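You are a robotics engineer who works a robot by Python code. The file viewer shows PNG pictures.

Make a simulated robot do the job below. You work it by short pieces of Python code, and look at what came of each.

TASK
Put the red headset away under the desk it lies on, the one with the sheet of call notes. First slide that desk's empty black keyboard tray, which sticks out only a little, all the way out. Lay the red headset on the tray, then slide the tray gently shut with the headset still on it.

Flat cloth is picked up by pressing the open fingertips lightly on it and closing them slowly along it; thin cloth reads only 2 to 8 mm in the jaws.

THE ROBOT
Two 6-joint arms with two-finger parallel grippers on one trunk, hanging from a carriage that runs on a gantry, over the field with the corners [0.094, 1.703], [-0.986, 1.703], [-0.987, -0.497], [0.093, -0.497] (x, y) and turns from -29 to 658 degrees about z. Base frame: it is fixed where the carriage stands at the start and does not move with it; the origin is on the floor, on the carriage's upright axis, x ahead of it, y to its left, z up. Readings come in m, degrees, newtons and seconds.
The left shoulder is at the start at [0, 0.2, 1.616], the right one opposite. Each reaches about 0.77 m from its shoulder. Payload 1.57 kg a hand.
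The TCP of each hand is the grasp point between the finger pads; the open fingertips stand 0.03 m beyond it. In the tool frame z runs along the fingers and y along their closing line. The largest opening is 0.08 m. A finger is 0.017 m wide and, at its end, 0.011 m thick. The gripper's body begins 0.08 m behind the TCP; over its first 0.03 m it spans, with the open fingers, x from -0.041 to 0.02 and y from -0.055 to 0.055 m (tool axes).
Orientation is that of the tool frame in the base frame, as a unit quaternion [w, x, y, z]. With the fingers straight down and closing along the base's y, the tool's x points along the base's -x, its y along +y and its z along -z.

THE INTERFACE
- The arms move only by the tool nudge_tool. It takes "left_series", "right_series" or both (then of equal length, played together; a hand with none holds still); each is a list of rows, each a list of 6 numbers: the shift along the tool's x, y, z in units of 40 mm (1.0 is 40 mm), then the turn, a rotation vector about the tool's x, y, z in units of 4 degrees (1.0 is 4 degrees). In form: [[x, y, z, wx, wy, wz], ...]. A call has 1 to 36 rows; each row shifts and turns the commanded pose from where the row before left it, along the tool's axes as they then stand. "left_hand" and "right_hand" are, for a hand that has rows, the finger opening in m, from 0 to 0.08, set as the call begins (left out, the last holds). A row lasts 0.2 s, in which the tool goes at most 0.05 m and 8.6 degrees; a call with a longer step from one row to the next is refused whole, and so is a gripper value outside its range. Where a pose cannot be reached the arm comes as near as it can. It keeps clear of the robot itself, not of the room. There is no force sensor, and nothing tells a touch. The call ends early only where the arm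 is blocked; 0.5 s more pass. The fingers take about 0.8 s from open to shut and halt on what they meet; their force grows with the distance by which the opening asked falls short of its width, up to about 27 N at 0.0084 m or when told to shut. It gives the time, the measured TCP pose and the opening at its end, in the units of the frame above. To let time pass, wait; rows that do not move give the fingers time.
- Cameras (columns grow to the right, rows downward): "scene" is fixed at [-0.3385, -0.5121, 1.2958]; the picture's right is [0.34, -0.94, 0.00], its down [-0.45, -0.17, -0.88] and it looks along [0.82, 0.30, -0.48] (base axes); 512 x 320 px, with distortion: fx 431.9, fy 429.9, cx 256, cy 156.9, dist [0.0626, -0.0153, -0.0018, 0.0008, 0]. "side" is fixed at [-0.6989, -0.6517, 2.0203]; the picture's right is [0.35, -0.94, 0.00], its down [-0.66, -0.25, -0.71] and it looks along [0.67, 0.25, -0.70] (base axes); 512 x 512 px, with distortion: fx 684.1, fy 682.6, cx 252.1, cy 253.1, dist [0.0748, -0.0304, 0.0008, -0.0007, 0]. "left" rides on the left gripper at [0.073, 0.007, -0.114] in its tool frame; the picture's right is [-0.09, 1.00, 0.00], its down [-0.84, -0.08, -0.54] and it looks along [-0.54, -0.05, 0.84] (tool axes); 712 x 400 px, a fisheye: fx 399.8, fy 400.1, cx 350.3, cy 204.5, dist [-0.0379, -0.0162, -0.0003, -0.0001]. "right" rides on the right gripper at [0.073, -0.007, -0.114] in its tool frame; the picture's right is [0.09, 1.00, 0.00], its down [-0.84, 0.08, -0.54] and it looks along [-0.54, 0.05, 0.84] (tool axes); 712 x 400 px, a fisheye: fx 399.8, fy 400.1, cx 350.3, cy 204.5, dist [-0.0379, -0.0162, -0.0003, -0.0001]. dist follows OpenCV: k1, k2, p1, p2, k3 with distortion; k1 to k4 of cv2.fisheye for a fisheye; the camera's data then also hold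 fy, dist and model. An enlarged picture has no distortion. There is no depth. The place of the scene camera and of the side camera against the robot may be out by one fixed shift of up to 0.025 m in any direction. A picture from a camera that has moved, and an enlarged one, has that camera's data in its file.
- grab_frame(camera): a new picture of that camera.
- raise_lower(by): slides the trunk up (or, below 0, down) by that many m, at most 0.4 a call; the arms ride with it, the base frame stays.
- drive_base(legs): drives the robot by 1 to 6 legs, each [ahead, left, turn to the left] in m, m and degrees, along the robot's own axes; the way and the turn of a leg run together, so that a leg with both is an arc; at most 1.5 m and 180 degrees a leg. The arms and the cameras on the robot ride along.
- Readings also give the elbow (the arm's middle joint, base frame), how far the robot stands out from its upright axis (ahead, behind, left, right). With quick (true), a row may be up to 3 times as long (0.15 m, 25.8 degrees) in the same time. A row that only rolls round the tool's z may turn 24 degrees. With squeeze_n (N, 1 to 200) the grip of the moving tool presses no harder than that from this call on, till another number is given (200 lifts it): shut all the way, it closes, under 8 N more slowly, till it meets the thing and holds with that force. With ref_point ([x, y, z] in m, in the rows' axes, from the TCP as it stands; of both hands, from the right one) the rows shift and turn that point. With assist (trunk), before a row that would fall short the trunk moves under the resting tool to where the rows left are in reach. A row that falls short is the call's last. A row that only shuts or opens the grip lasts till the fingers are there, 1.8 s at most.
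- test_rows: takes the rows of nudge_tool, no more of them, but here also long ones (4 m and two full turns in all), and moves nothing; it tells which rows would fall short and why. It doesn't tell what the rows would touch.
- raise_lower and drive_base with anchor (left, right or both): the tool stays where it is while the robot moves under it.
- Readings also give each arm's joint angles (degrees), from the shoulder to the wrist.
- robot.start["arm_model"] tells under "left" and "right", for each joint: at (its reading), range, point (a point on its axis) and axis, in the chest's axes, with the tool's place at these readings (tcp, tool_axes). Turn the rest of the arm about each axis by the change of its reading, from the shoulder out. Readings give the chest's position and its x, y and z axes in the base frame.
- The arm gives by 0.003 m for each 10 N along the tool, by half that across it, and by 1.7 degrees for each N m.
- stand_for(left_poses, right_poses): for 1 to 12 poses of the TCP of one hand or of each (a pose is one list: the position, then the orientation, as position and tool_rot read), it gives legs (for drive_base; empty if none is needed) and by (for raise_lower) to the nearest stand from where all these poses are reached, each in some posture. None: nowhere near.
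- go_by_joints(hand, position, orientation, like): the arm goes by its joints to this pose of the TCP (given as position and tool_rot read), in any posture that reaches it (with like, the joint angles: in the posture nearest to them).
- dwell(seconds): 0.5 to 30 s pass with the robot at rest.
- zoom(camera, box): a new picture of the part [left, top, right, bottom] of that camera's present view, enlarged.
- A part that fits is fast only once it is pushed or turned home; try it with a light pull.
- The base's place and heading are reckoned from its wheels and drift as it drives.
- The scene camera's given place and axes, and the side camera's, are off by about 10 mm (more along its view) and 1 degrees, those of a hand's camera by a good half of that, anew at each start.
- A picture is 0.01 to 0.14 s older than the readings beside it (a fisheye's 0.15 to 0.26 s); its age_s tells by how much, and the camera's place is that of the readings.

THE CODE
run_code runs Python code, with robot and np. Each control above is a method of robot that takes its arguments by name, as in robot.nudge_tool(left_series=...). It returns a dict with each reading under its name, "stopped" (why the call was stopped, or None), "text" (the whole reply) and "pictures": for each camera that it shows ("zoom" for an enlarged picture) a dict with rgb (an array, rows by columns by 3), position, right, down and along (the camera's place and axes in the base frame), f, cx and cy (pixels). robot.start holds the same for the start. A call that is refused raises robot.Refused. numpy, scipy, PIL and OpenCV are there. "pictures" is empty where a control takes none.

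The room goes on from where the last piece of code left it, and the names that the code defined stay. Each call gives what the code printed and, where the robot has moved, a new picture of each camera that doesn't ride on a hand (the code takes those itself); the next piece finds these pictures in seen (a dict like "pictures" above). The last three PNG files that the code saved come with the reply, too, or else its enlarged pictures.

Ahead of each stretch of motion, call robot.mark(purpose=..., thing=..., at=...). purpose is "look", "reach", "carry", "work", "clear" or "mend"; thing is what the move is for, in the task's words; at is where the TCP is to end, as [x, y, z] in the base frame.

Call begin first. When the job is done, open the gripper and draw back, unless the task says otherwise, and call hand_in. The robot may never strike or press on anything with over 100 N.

Request:
begin()

```text
The code runs in /workdir/runs/start0.
time: 0.0
left_position: [0.3207, 0.2004, 0.9589]
left_tool_rot: [-0.001, 0.0, 1.0, -0.001]
left_grip_width: 0.0801
left_joint angles: [0.0, 24.4, 0.0, 27.8, 0.0, -52.2, 0.0]
left_elbow: [0.154, 0.1994, 1.3526]
right_position: [0.258, -0.3793, 0.959]
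right_tool_rot: [0.0, 0.001, 1.0, 0.0]
right_grip_width: 0.08
right_joint angles: [34.9, 21.2, 0.0, 33.9, 0.0, -55.0, -34.9]
right_elbow: [0.1176, -0.2814, 1.3437]
trunk travel left (down, up): [-0.616, 0.02]
robot x, y, heading: [-0.0004, 0.002, -0.0]
stands out: [0.362, 0.094, 0.263, 0.434]
chest position: [-0.0005, 0.0012, 1.6156]
chest axes: [[1.0, 0.0, 0.0], [0.0, 1.0, 0.0], [0.0, 0.0, 1.0]]
at 0 s; pictures: scene, side
```

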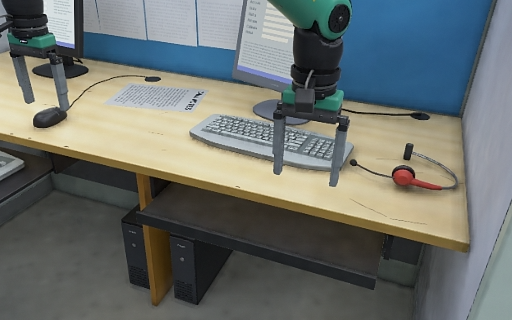

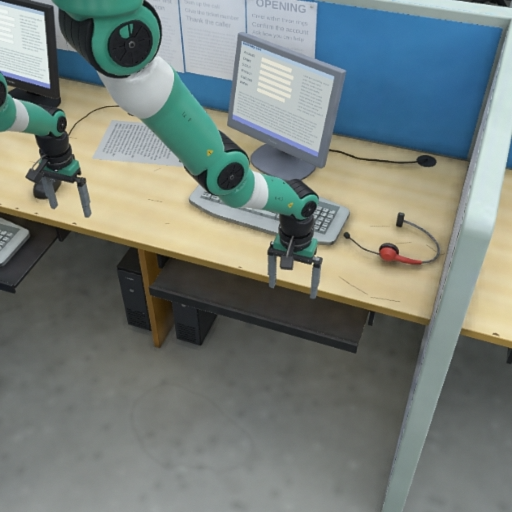

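```python
import json
print(robot.start.keys())
print(robot.start['arm_model'])
for k,v in robot.start['pictures'].items():
    print(k,{a:b for a,b in v.items() if a!='rgb'})
from PIL import Image
def save(p,name,s=1):
    im=Image.fromarray(p['rgb'])
    if s!=1: im=im.resize((int(im.width*s),int(im.height*s)),Image.LANCZOS)
    im.save(name)
r=robot.grab_frame(camera='right'); R0=r['pictures']['right']; save(R0,'r0.png',2)
print({a:b for a,b in R0.items() if a!='rgb'})
r=robot.grab_frame(camera='left'); L0=r['pictures']['left']; save(L0,'l0.png',2)
save(robot.start['pictures']['scene'],'scene0.png',3)
```

```text
dict_keys(['stopped', 'text', 'time', 'left_position', 'left_tool_rot', 'left_grip_width', 'left_joint angles', 'left_elbow', 'right_position', 'right_tool_rot', 'right_grip_width', 'right_joint angles', 'right_elbow', 'trunk travel left (down, up)', 'robot x, y, heading', 'stands out', 'chest position', 'chest axes', 'pictures', 'arm_model'])
{'left': {'at': [0.0, 24.38, 0.0, 27.77, 0.0, -52.15, -0.01], 'range': [[-107.0, 107.0], [-66.0, 124.0], [0.0, 0.0], [2.0, 147.0], [-164.0, 164.0], [-55.0, 115.0], [-172.0, 172.0]], 'point': [[0.0, 0.1996, 0.0952], [0.0, 0.1996, 0.0], [0.0375, 0.1996, -0.0827], [0.1555, 0.1996, -0.2621], [0.1944, 0.1996, -0.3346], [0.3206, 0.1996, -0.4327], [0.3206, 0.1996, -0.5027]], 'axis': [[0.0, 0.0, 1.0], [0.0, -1.0, 0.0], [0.0, 0.0, 0.0], [0.0, -1.0, 0.0], [-0.7896, 0.0, 0.6136], [0.0, -1.0, 0.0], [0.0, 0.0, 1.0]], 'slides': [False, False, False, False, False, False, False], 'tcp': [0.3206, 0.1996, -0.6577], 'tool_axes': [[-1.0, 0.0001, 0.0], [0.0001, 1.0, 0.0], [0.0, 0.0, -1.0]]}, 'right': {'at': [34.94, 21.16, 0.0, 33.85, 0.0, -55.0, -34.94], 'range': [[-107.0, 107.0], [-66.0, 124.0], [0.0, 0.0], [2.0, 147.0], [-164.0, 164.0],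 [-55.0, 115.0], [-172.0, 172.0]], 'point': [[0.0, -0.1996, 0.0952], [0.0, -0.1996, 0.0], [0.0269, -0.2184, -0.0847], [0.1152, -0.28, -0.2704], [0.15, -0.3043, -0.3409], [0.2574, -0.3793, -0.4326], [0.2574, -0.3793, -0.5026]], 'axis': [[0.0, 0.0, -1.0], [-0.5727, -0.8198, 0.0], [0.0, 0.0, 0.0], [-0.5727, -0.8198, 0.0], [0.6716, -0.4691, -0.5735], [-0.5726, -0.8198, 0.0001], [0.0001, -0.0001, -1.0]], 'slides': [False, False, False, False, False, False, False], 'tcp': [0.2574, -0.3794, -0.6576], 'tool_axes': [[-1.0, -0.0001, -0.0001], [-0.0001, 1.0, -0.0001], [0.0001, -0.0001, -1.0]]}}
scene {'position': array([-0.3385, -0.5121,  1.2958]), 'right': array([ 0.3445, -0.9388,  0.    ]), 'down': array([-0.4534, -0.1664, -0.8756]), 'along': array([ 0.822 ,  0.3016, -0.483 ]), 'f': 431.9, 'cx': 256.0, 'cy': 156.9, 'fy': 429.9, 'dist': array([ 0.0626, -0.0153, -0.0018,  0.0008,  0.    ]), 'model': 'radial', 'age_s': 0.062}
right {'position': array([ 0.184 , -0.3866,  1.0724]), 'right': array([-0.0918,  0.9957, -0.0014]), 'down': array([0.8369, 0.0779, 0.5418]), 'along': array([ 0.5396,  0.0485, -0.8406]), 'f': 399.8, 'cx': 350.3, 'cy': 204.5, 'fy': 400.1, 'dist': array([-0.0379, -0.0162, -0.0003, -0.0001]), 'model': 'fisheye', 'age_s': 0.253}
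left {'position': array([0.2484, 0.2063, 1.073 ]), 'right': array([9.180e-02, 9.957e-01, 7.000e-04]), 'down': array([ 0.8372, -0.0776,  0.5413]), 'along': array([ 0.5391, -0.049 , -0.8408]), 'f': 399.8, 'cx': 350.3, 'cy': 204.5, 'fy': 400.1, 'dist': array([-0.0379, -0.0162, -0.0003, -0.0001]), 'model': 'fisheye', 'age_s': 0.184}
side {'position': array([-0.6989, -0.6517,  2.0203]), 'right': array([ 0.3514, -0.9362,  0.    ]), 'down': array([-0.6565, -0.2464, -0.7129]), 'along': array([ 0.6675,  0.2505, -0.7012]), 'f': 684.1, 'cx': 252.1, 'cy': 253.1, 'fy': 682.6, 'dist': array([ 0.0748, -0.0304,  0.0008, -0.0007,  0.    ]), 'model': 'radial', 'age_s': 0.091}
{'position': array([ 0.184 , -0.3866,  1.0724]), 'right': array([-0.0918,  0.9957, -0.0014]), 'down': array([0.8369, 0.0779, 0.5418]), 'along': array([ 0.5396,  0.0485, -0.8406]), 'f': 399.8, 'cx': 350.3, 'cy': 204.5, 'fy': 400.1, 'dist': array([-0.0379, -0.0162, -0.0003, -0.0001]), 'model': 'fisheye', 'age_s': 0.253}
at 0 s; pictures: r0.png, l0.png, scene0.png
```

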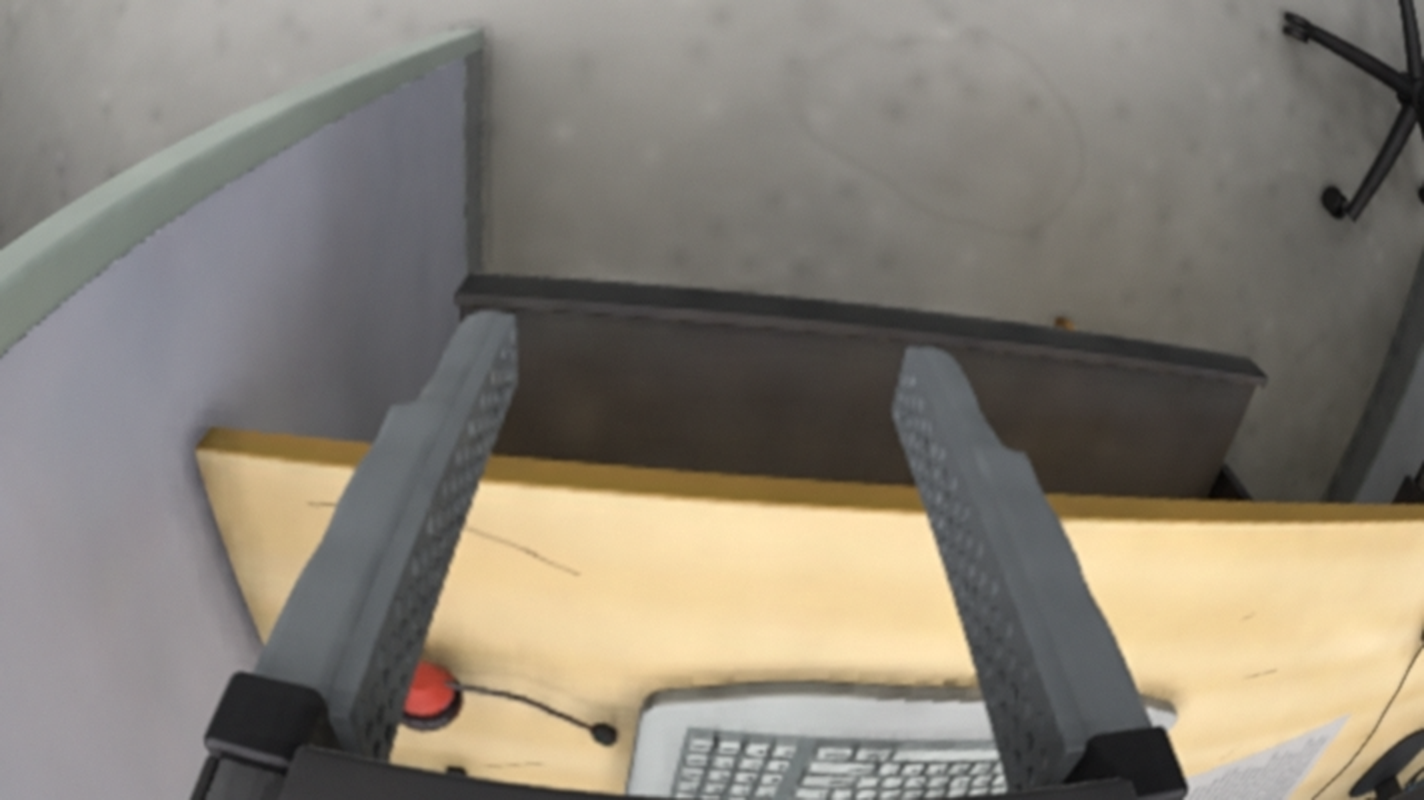

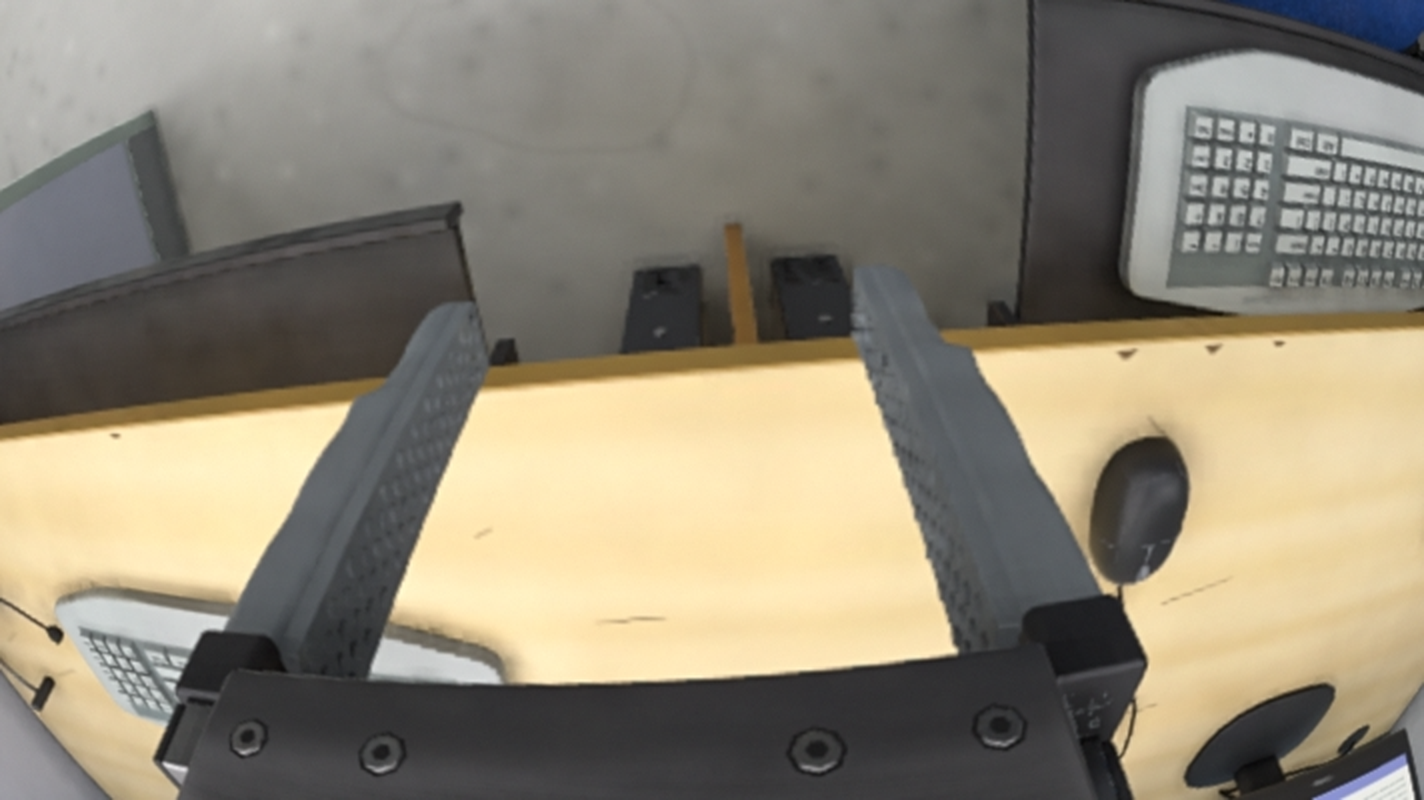

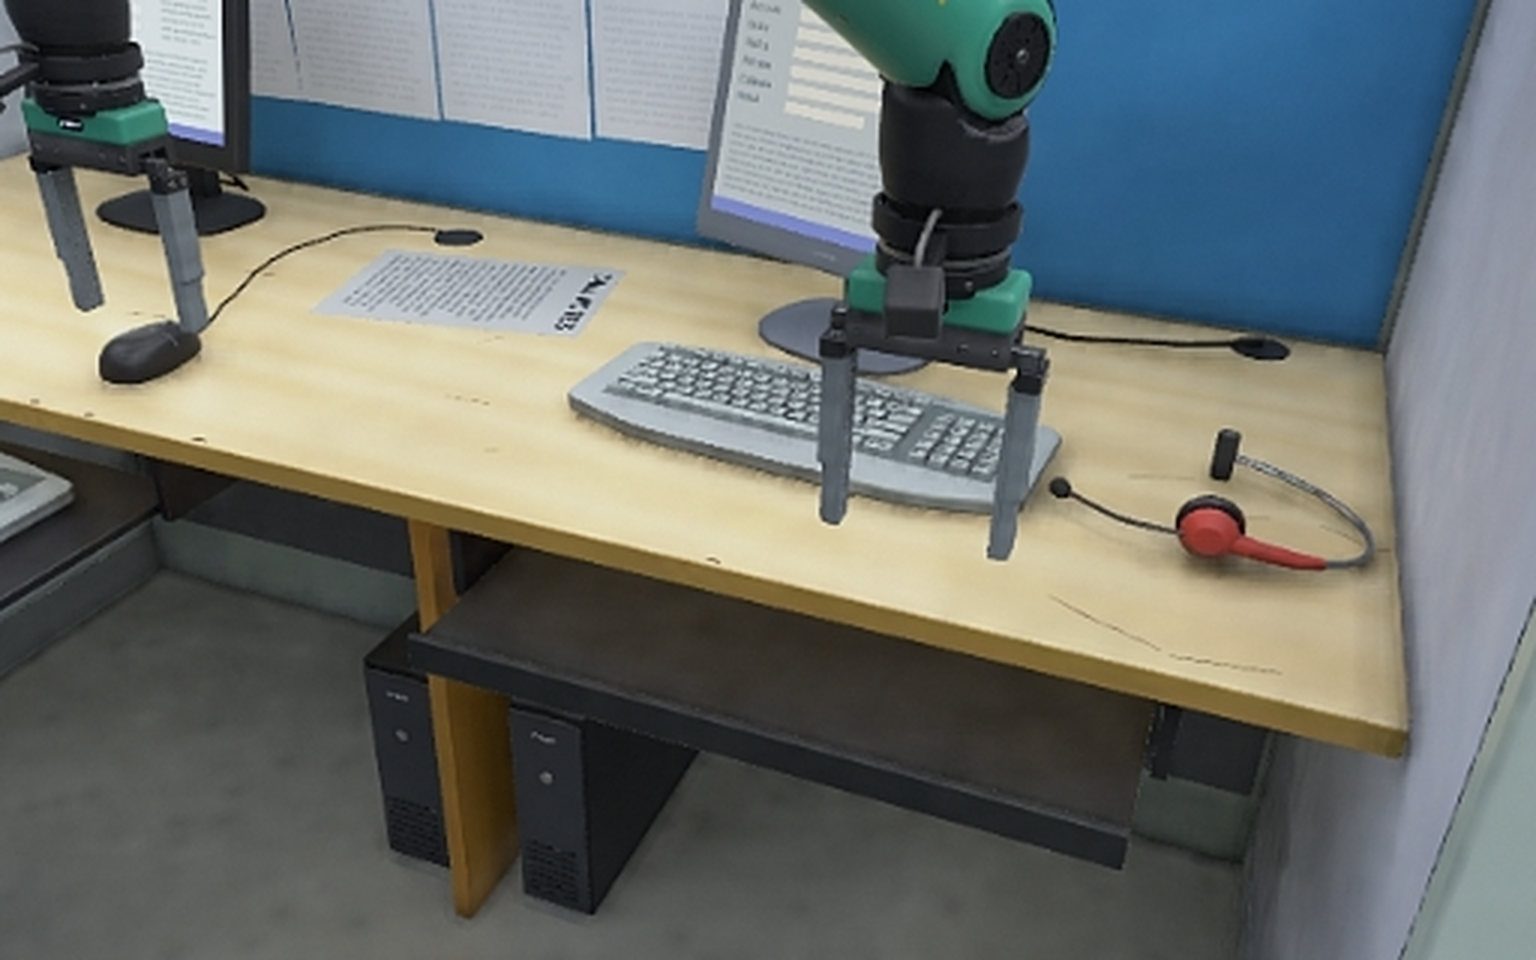

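```python
import cv2
def ray(p,u,v):
    f=p['f']; fy=p.get('fy',f)
    K=np.array([[f,0,p['cx']],[0,fy,p['cy']],[0,0,1.]])
    pt=np.array([[[u,v]]],float)
    m=p.get('model')
    if m=='fisheye':
        x,y=cv2.fisheye.undistortPoints(pt,K,np.array(p['dist'],float))[0,0]
    elif m=='radial':
        x,y=cv2.undistortPoints(pt,K,np.array(p['dist'],float))[0,0]
    else:
        x,y=(u-p['cx'])/f,(v-p['cy'])/fy
    d=x*np.array(p['right'])+y*np.array(p['down'])+np.array(p['along'])
    return np.array(p['position'],float),d/np.linalg.norm(d)
def proj(p,P):
    f=p['f']; fy=p.get('fy',f)
    K=np.array([[f,0,p['cx']],[0,fy,p['cy']],[0,0,1.]])
    P=np.atleast_2d(np.array(P,float))-p['position']
    c=np.stack([P@p['right'],P@p['down'],P@p['along']],1)
    m=p.get('model')
    if m=='fisheye':
        uv=cv2.fisheye.projectPoints(c[None],np.zeros(3),np.zeros(3),K,np.array(p['dist'],float))[0][0]
    elif m=='radial':
        uv=cv2.projectPoints(c,np.zeros(3),np.zeros(3),K,np.array(p['dist'],float))[0][:,0]
    else:
        uv=np.stack([f*c[:,0]/c[:,2]+p['cx'],fy*c[:,1]/c[:,2]+p['cy']],1)
    return uv
def tri(obs):
    A=np.zeros((3,3));b=np.zeros(3);rs=[]
    for p,u,v in obs:
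        o,d=ray(p,u,v); M=np.eye(3)-np.outer(d,d);A+=M;b+=M@o;rs.append((o,M))
    X=np.linalg.solve(A,b)
    return X.round(4),[round(float(np.linalg.norm(M@(X-o))),4) for o,M in rs]
def onz(p,u,v,z):
    o,d=ray(p,u,v); return (o+d*(z-o[2])/d[2]).round(4)
def zm(cam,box,name):
    p=robot.zoom(camera=cam,box=box)['pictures']['zoom']; save(p,name); print(name,p['rgb'].shape,{a:b for a,b in p.items() if a!='rgb'}); return p
SC0=robot.start['pictures']['scene']; SD0=robot.start['pictures']['side']
Z1=zm('scene',[340,125,480,215],'z1.png')
Z2=zm('side',[335,195,455,285],'z2.png')
Z3=zm('scene',[320,200,480,310],'z3.png')
```

```text
z1.png (320, 512, 3) {'position': array([-0.3385, -0.5121,  1.2958]), 'right': array([ 0.3445, -0.9388,  0.    ]), 'down': array([-0.4534, -0.1664, -0.8756]), 'along': array([ 0.822 ,  0.3016, -0.483 ]), 'f': 1534.2, 'cx': -284.2, 'cy': 113.2, 'age_s': 0.062}
z2.png (512, 512, 3) {'position': array([-0.6989, -0.6517,  2.0203]), 'right': array([ 0.3514, -0.9362,  0.    ]), 'down': array([-0.6565, -0.2464, -0.7129]), 'along': array([ 0.6675,  0.2505, -0.7012]), 'f': 2944.5, 'cx': -356.4, 'cy': 312.3, 'age_s': 0.091}
z3.png (320, 512, 3) {'position': array([-0.3385, -0.5121,  1.2958]), 'right': array([ 0.3445, -0.9388,  0.    ]), 'down': array([-0.4534, -0.1664, -0.8756]), 'along': array([ 0.822 ,  0.3016, -0.483 ]), 'f': 1257.0, 'cx': -157.1, 'cy': -124.7, 'age_s': 0.062}
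at 0 s; pictures: z1.png, z2.png, z3.png
```

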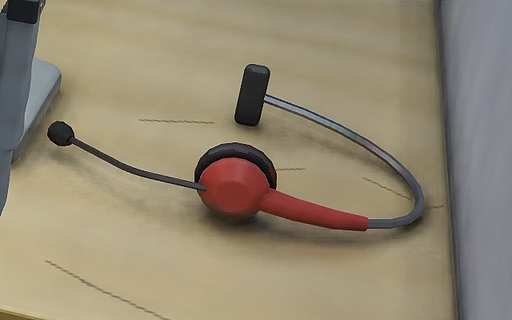

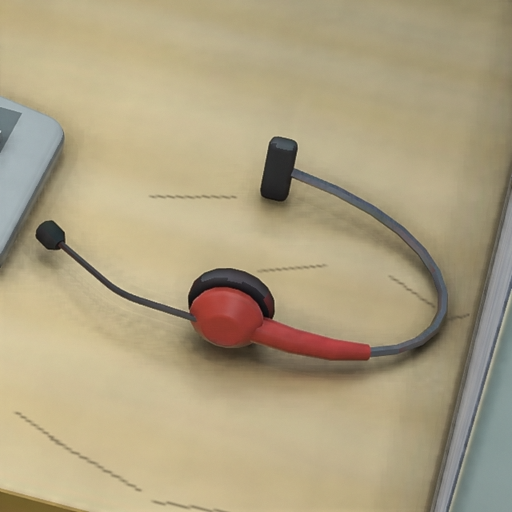

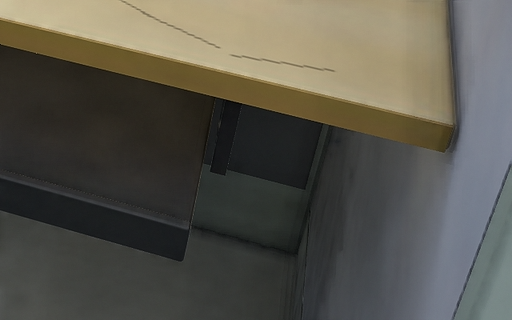

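```python
Z4=zm('scene',[110,165,230,245],'z4.png')
Z5=zm('side',[130,235,230,335],'z5.png')
Z6=zm('side',[315,275,435,375],'z6.png')
for n in ['z4','z5','z6']:
    im=Image.open(n+'.png'); a=np.asarray(im).astype(float)/255
    Image.fromarray((a**0.6*255).astype(np.uint8)).resize((im.width*2,im.height*2),Image.LANCZOS).save(n+'b.png')
```

```text
z4.png (320, 512, 3) {'position': array([-0.3385, -0.5121,  1.2958]), 'right': array([ 0.3445, -0.9388,  0.    ]), 'down': array([-0.4534, -0.1664, -0.8756]), 'along': array([ 0.822 ,  0.3016, -0.483 ]), 'f': 1723.5, 'cx': 597.4, 'cy': -32.7, 'age_s': 0.062}
z5.png (512, 512, 3) {'position': array([-0.6989, -0.6517,  2.0203]), 'right': array([ 0.3514, -0.9362,  0.    ]), 'down': array([-0.6565, -0.2464, -0.7129]), 'along': array([ 0.6675,  0.2505, -0.7012]), 'f': 3499.0, 'cx': 623.9, 'cy': 92.6, 'age_s': 0.091}
z6.png (512, 512, 3) {'position': array([-0.6989, -0.6517,  2.0203]), 'right': array([ 0.3514, -0.9362,  0.    ]), 'down': array([-0.6565, -0.2464, -0.7129]), 'along': array([ 0.6675,  0.2505, -0.7012]), 'f': 2934.5, 'cx': -269.1, 'cy': -52.0, 'age_s': 0.091}
at 0 s; pictures: z4b.png, z5b.png, z6b.png
```

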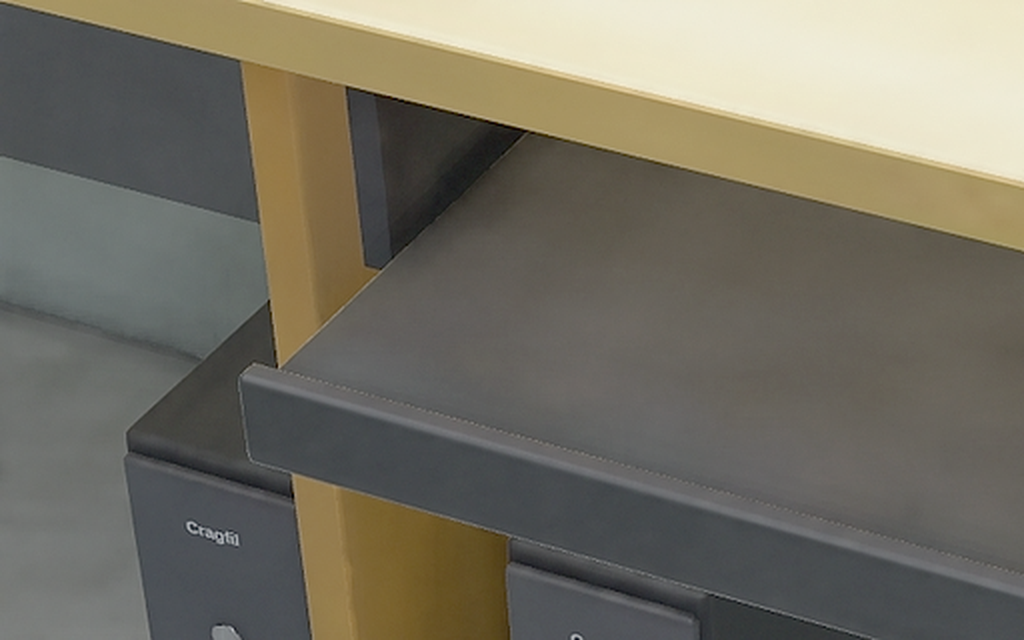

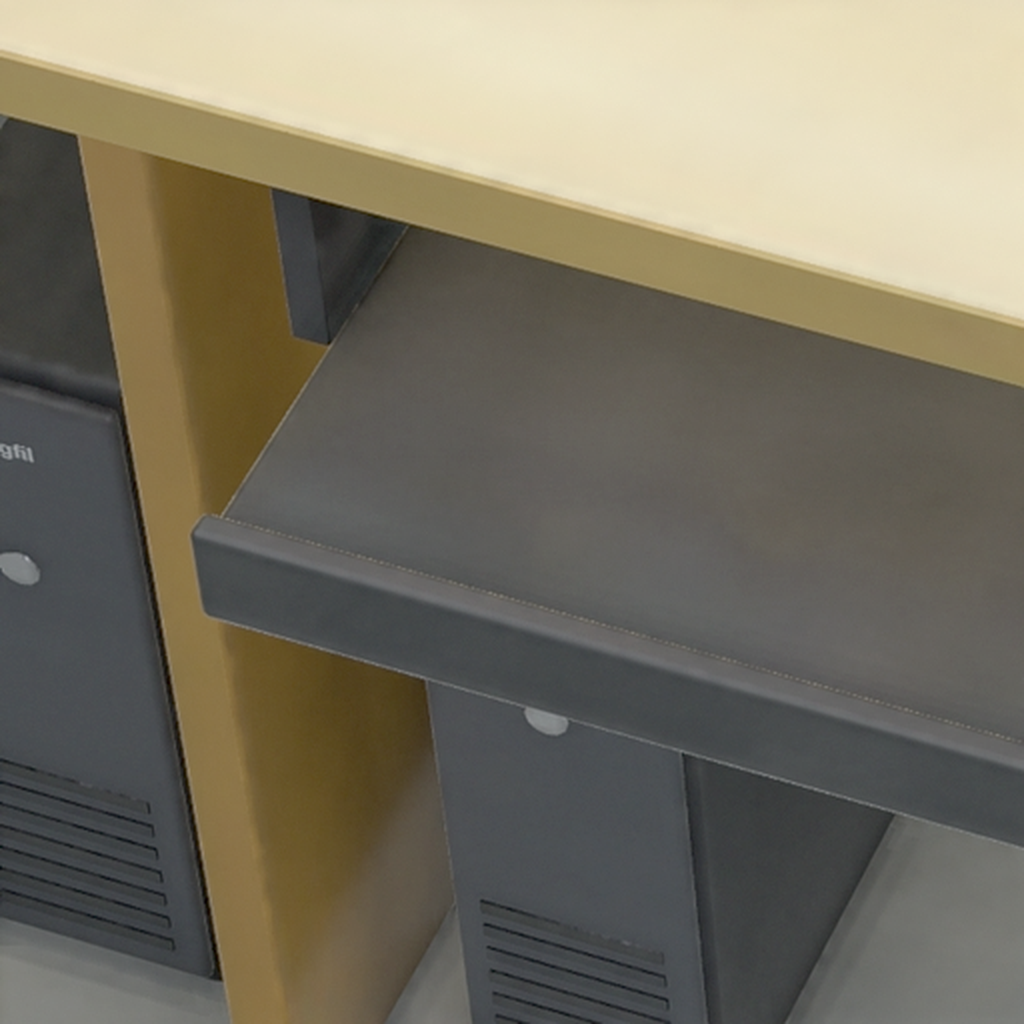

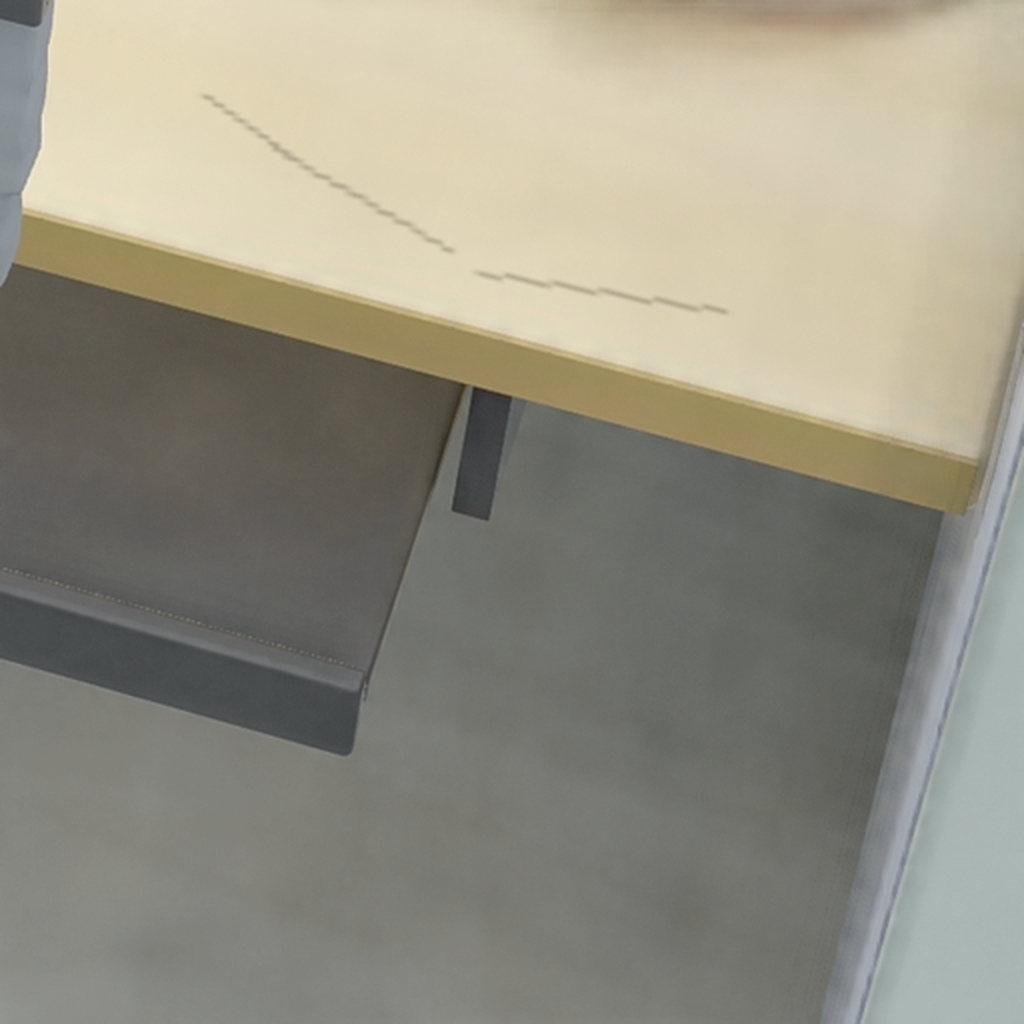

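```python
def zb(cam,box,name,g=0.7,s=2):
    p=robot.zoom(camera=cam,box=box)['pictures']['zoom']
    a=p['rgb'].astype(float)/255
    im=Image.fromarray((a**g*255).astype(np.uint8)); im.resize((int(im.width*s),int(im.height*s)),Image.LANCZOS).save(name)
    print(name,p['rgb'].shape,p['f'],p['cx'],p['cy'],p['along']); return p
Z7=zb('right',[80,110,320,245],'z7.png')
Z8=zb('right',[490,130,690,270],'z8.png')
Z9=zb('left',[160,80,400,215],'z9.png')
```

```text
z7.png (712, 712, 3) 916.4 781.4 435.3 [ 0.5396  0.0485 -0.8406]
z8.png (712, 712, 3) 803.7 -294.6 369.7 [ 0.5396  0.0485 -0.8406]
z9.png (712, 712, 3) 1055.4 574.7 528.7 [ 0.5391 -0.049  -0.8408]
at 0 s; pictures: z7.png, z8.png, z9.png
```

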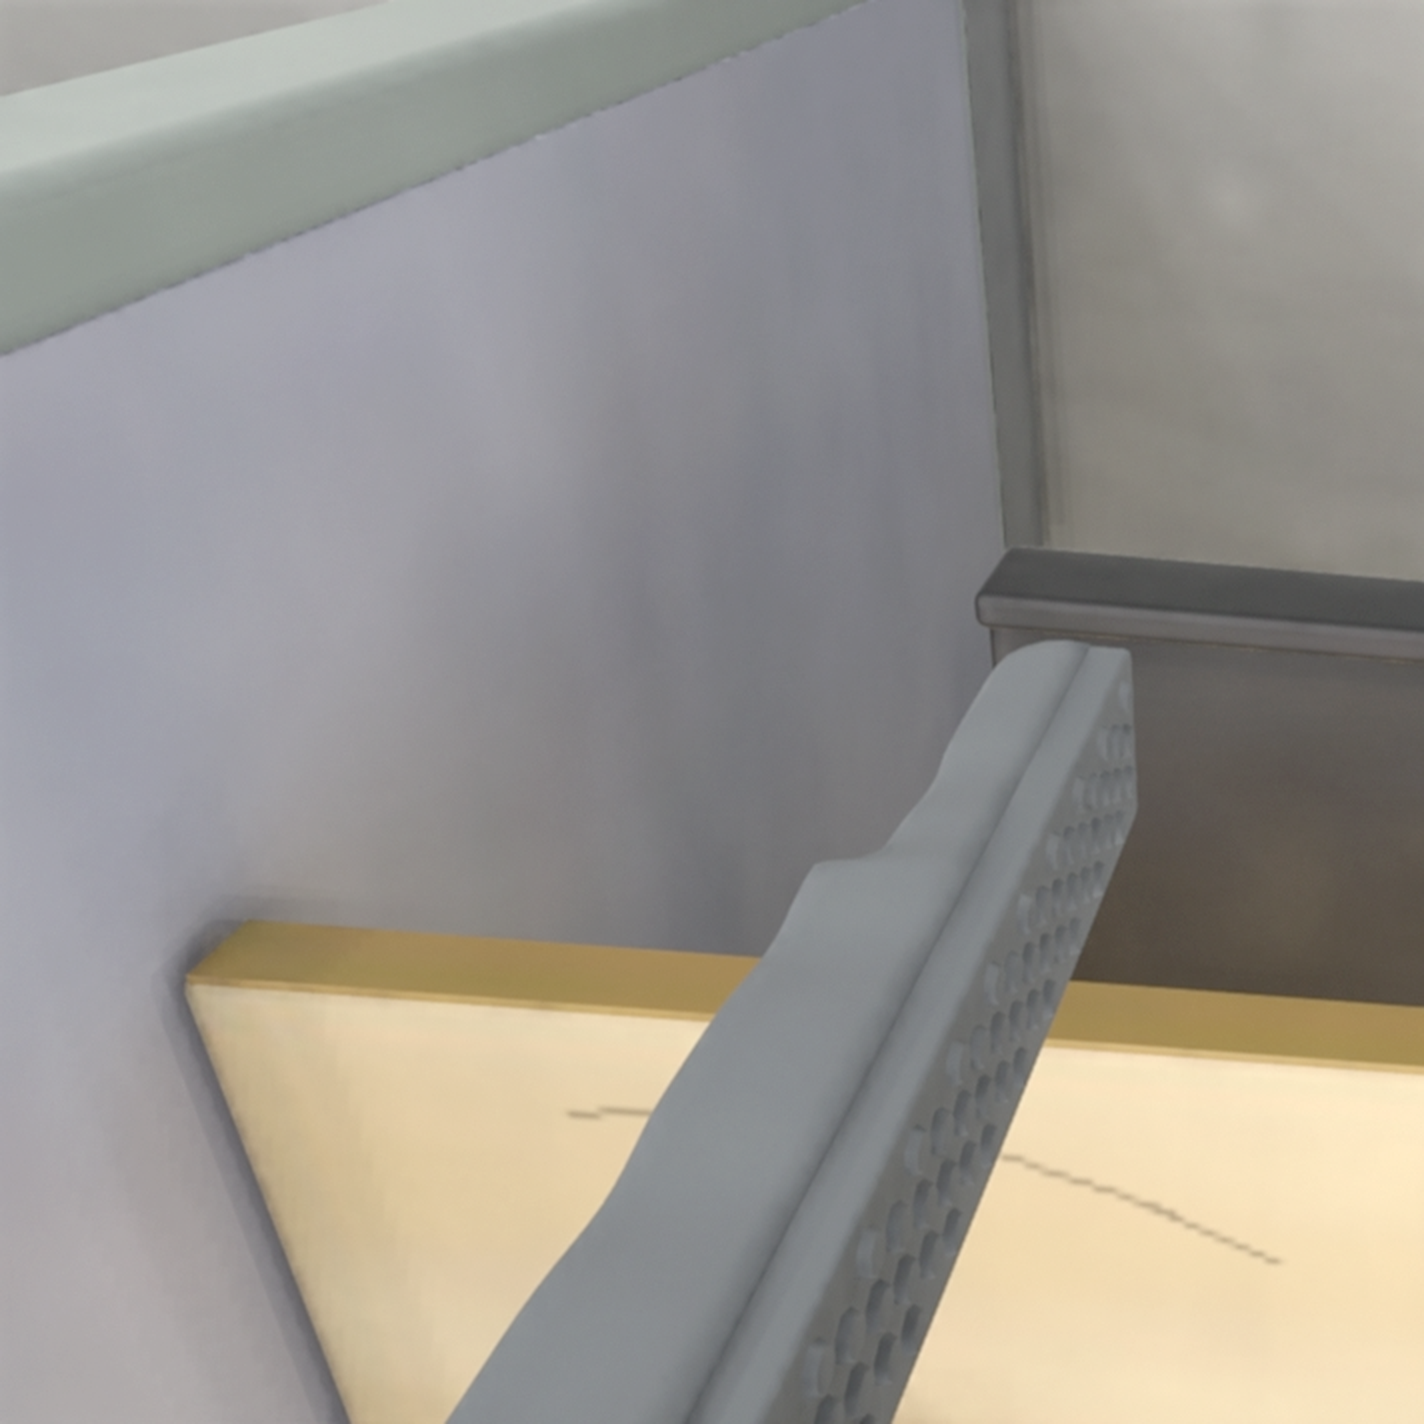

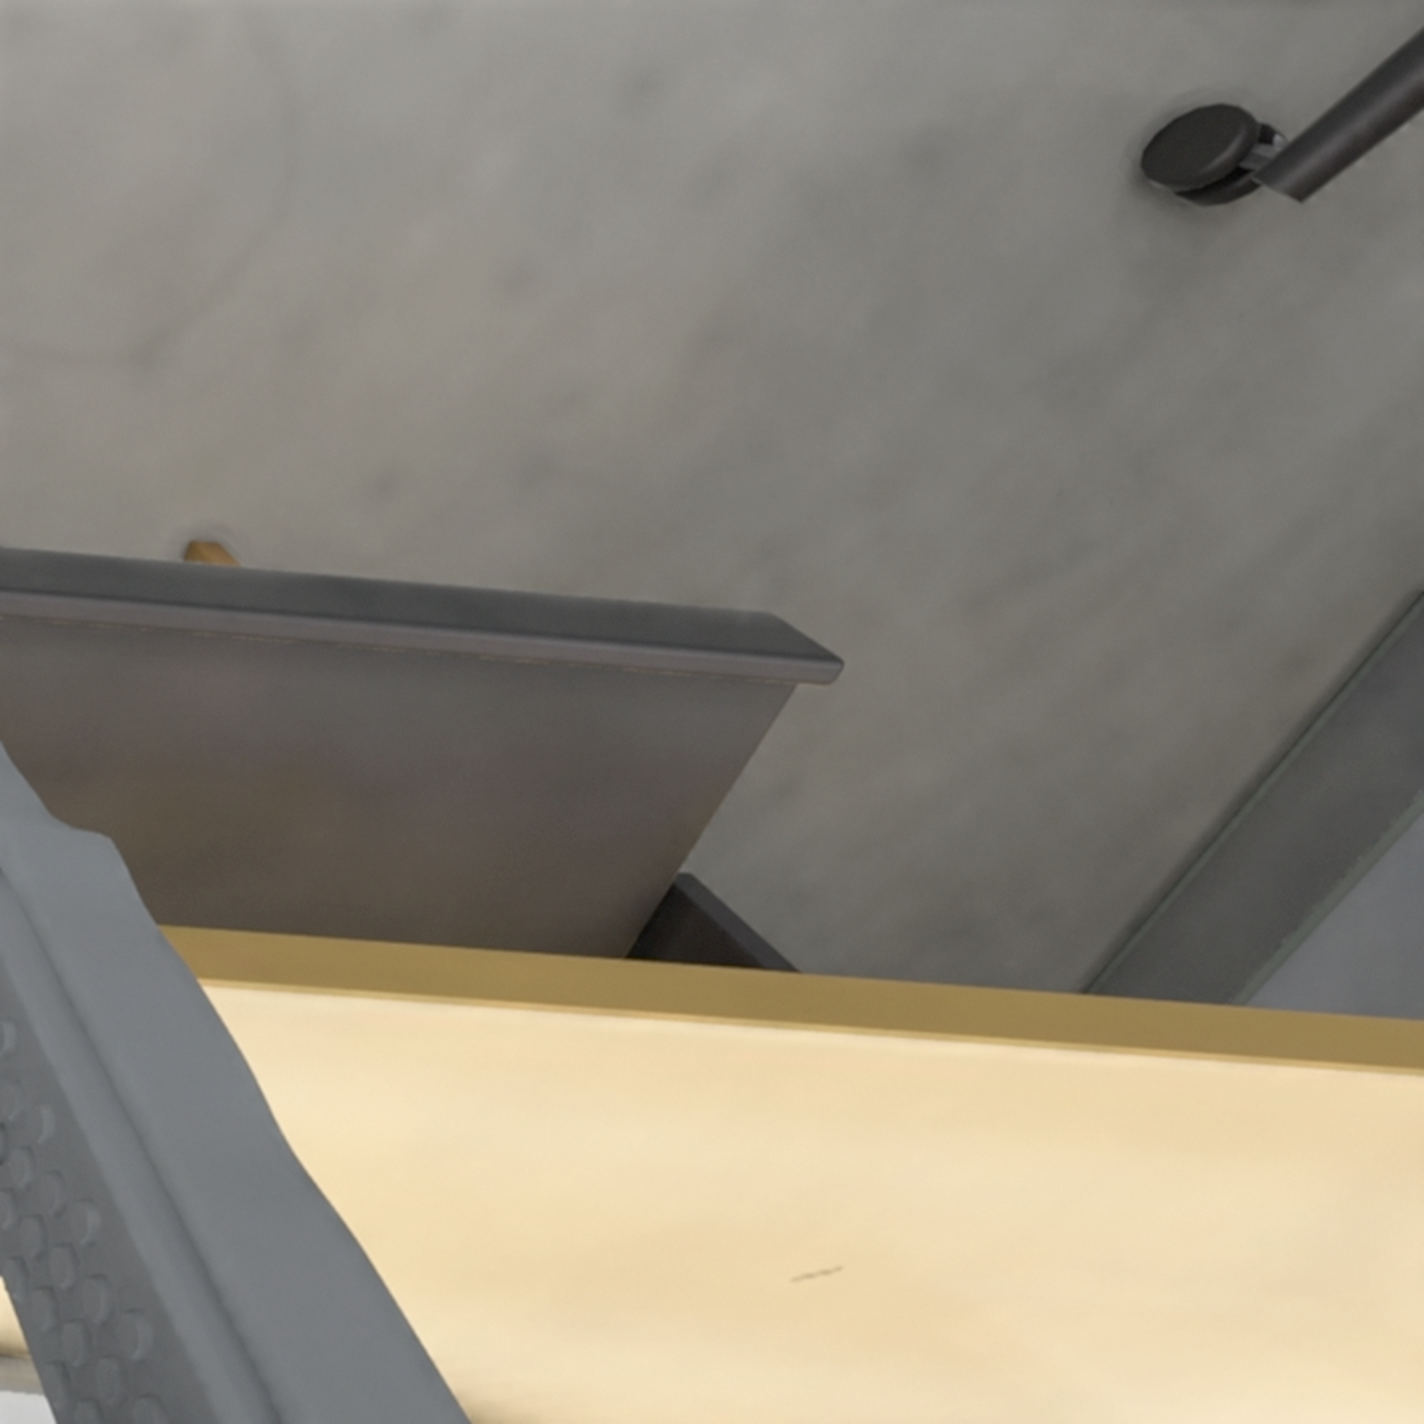

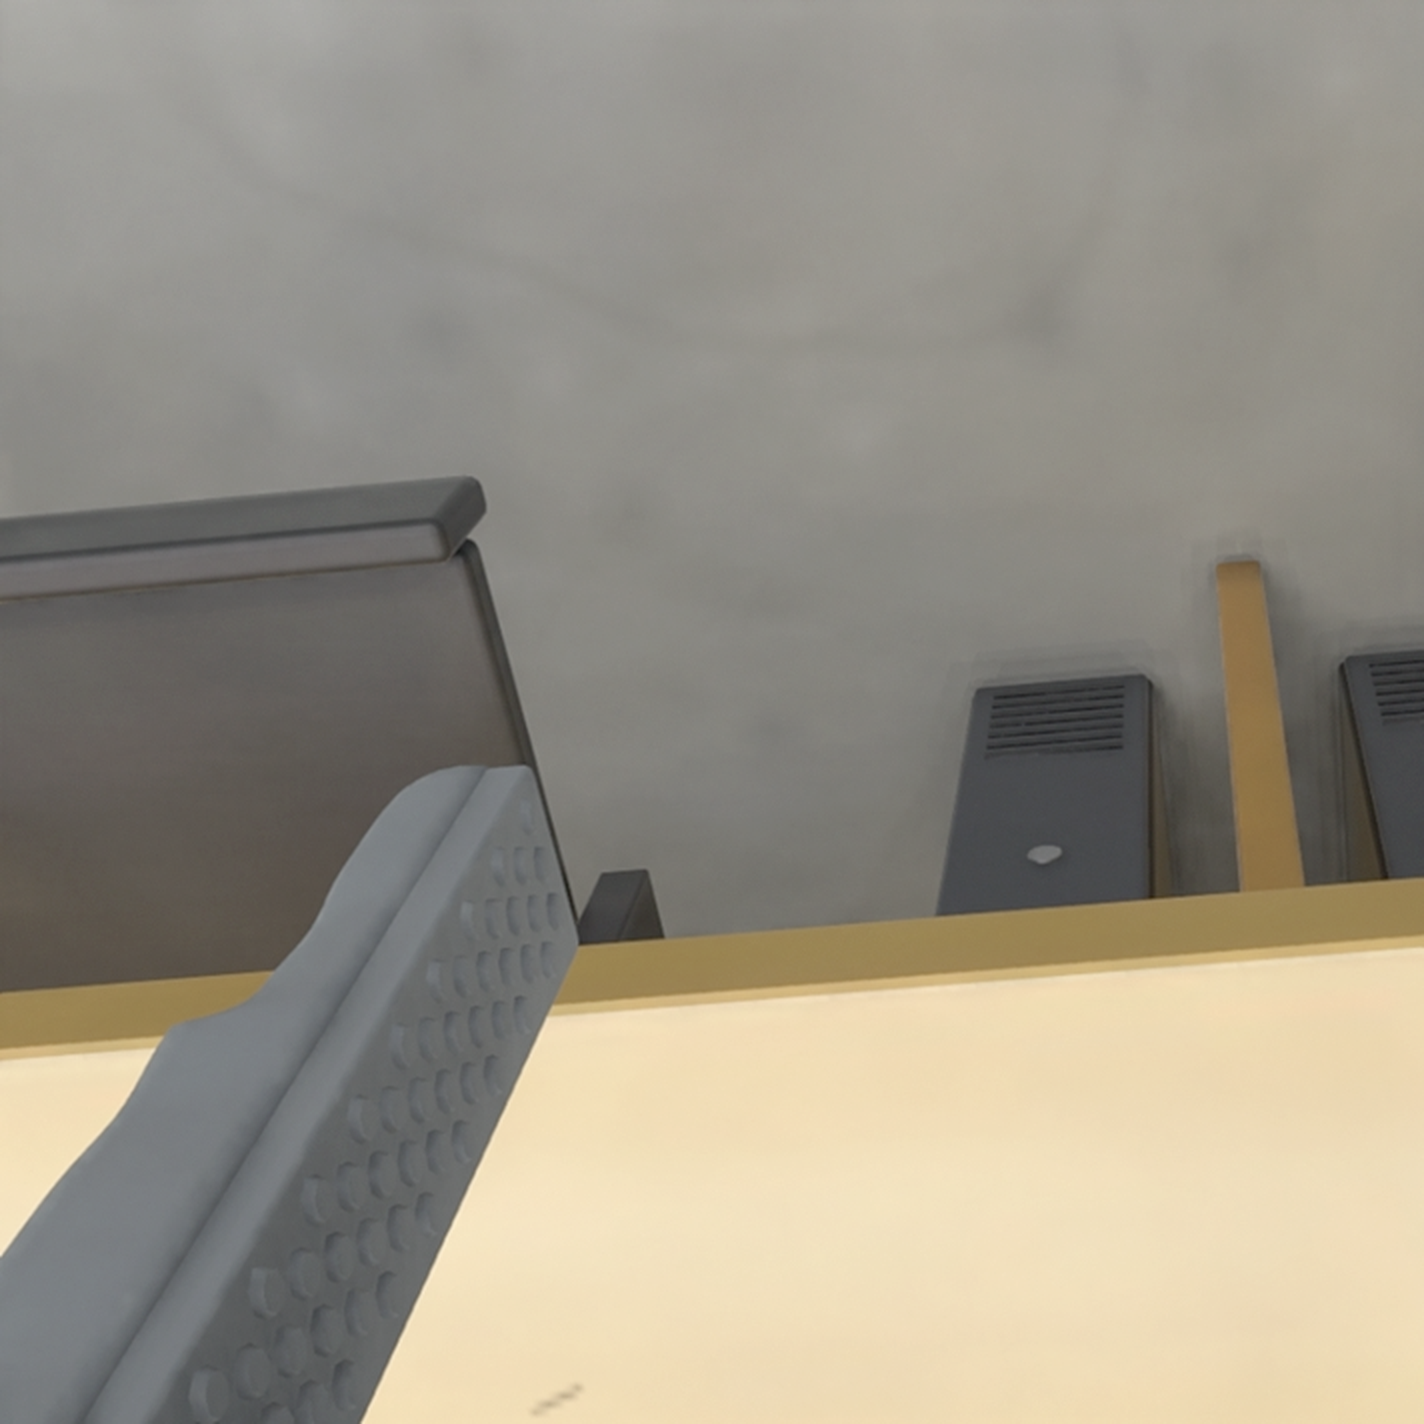

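```python
Z10=zb('scene',[250,130,370,205],'z10.png',1)
Z11=zb('side',[250,225,340,315],'z11.png',1)
Z12=zb('scene',[0,55,112,125],'z12.png',1)
Z13=zb('side',[25,145,115,235],'z13.png',1)
a=Image.new('RGB',(2048,1024)); a.paste(Image.open('z11.png'),(0,0)); a.paste(Image.open('z13.png'),(1024,0)); a.save('c1.png')
a=Image.new('RGB',(1024,1280)); a.paste(Image.open('z10.png'),(0,0)); a.paste(Image.open('z12.png'),(0,640)); a.save('c2.png')
for Z,T in [(Z10,robot.start['right_position']),(Z11,robot.start['right_position']),(Z12,robot.start['left_position']),(Z13,robot.start['left_position'])]:
    T=np.array(T); print(proj(Z,[T+[0,0.0455,-0.03],T+[0,-0.0455,-0.03]])*2)
```

```text
z10.png (320, 512, 3) 1835.8 27.4 114.5 [ 0.822   0.3016 -0.483 ]
z11.png (512, 512, 3) 3885.4 12.5 159.8 [ 0.6675  0.2505 -0.7012]
z12.png (320, 512, 3) 1975.2 1156.9 462.7 [ 0.822   0.3016 -0.483 ]
z13.png (512, 512, 3) 3899.4 1286.6 614.8 [ 0.6675  0.2505 -0.7012]
[[248.7803133  336.14449107]
 [708.54361484 420.51468369]]
[[227.37334747 693.85713797]
 [683.72974153 818.97540936]]
[[294.11397636 492.90200152]
 [600.6140553  545.00607225]]
[[323.04765912 704.56606578]
 [695.10270693 803.41723025]]
at 0 s; pictures: z12.png, z13.png, c2.png
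```

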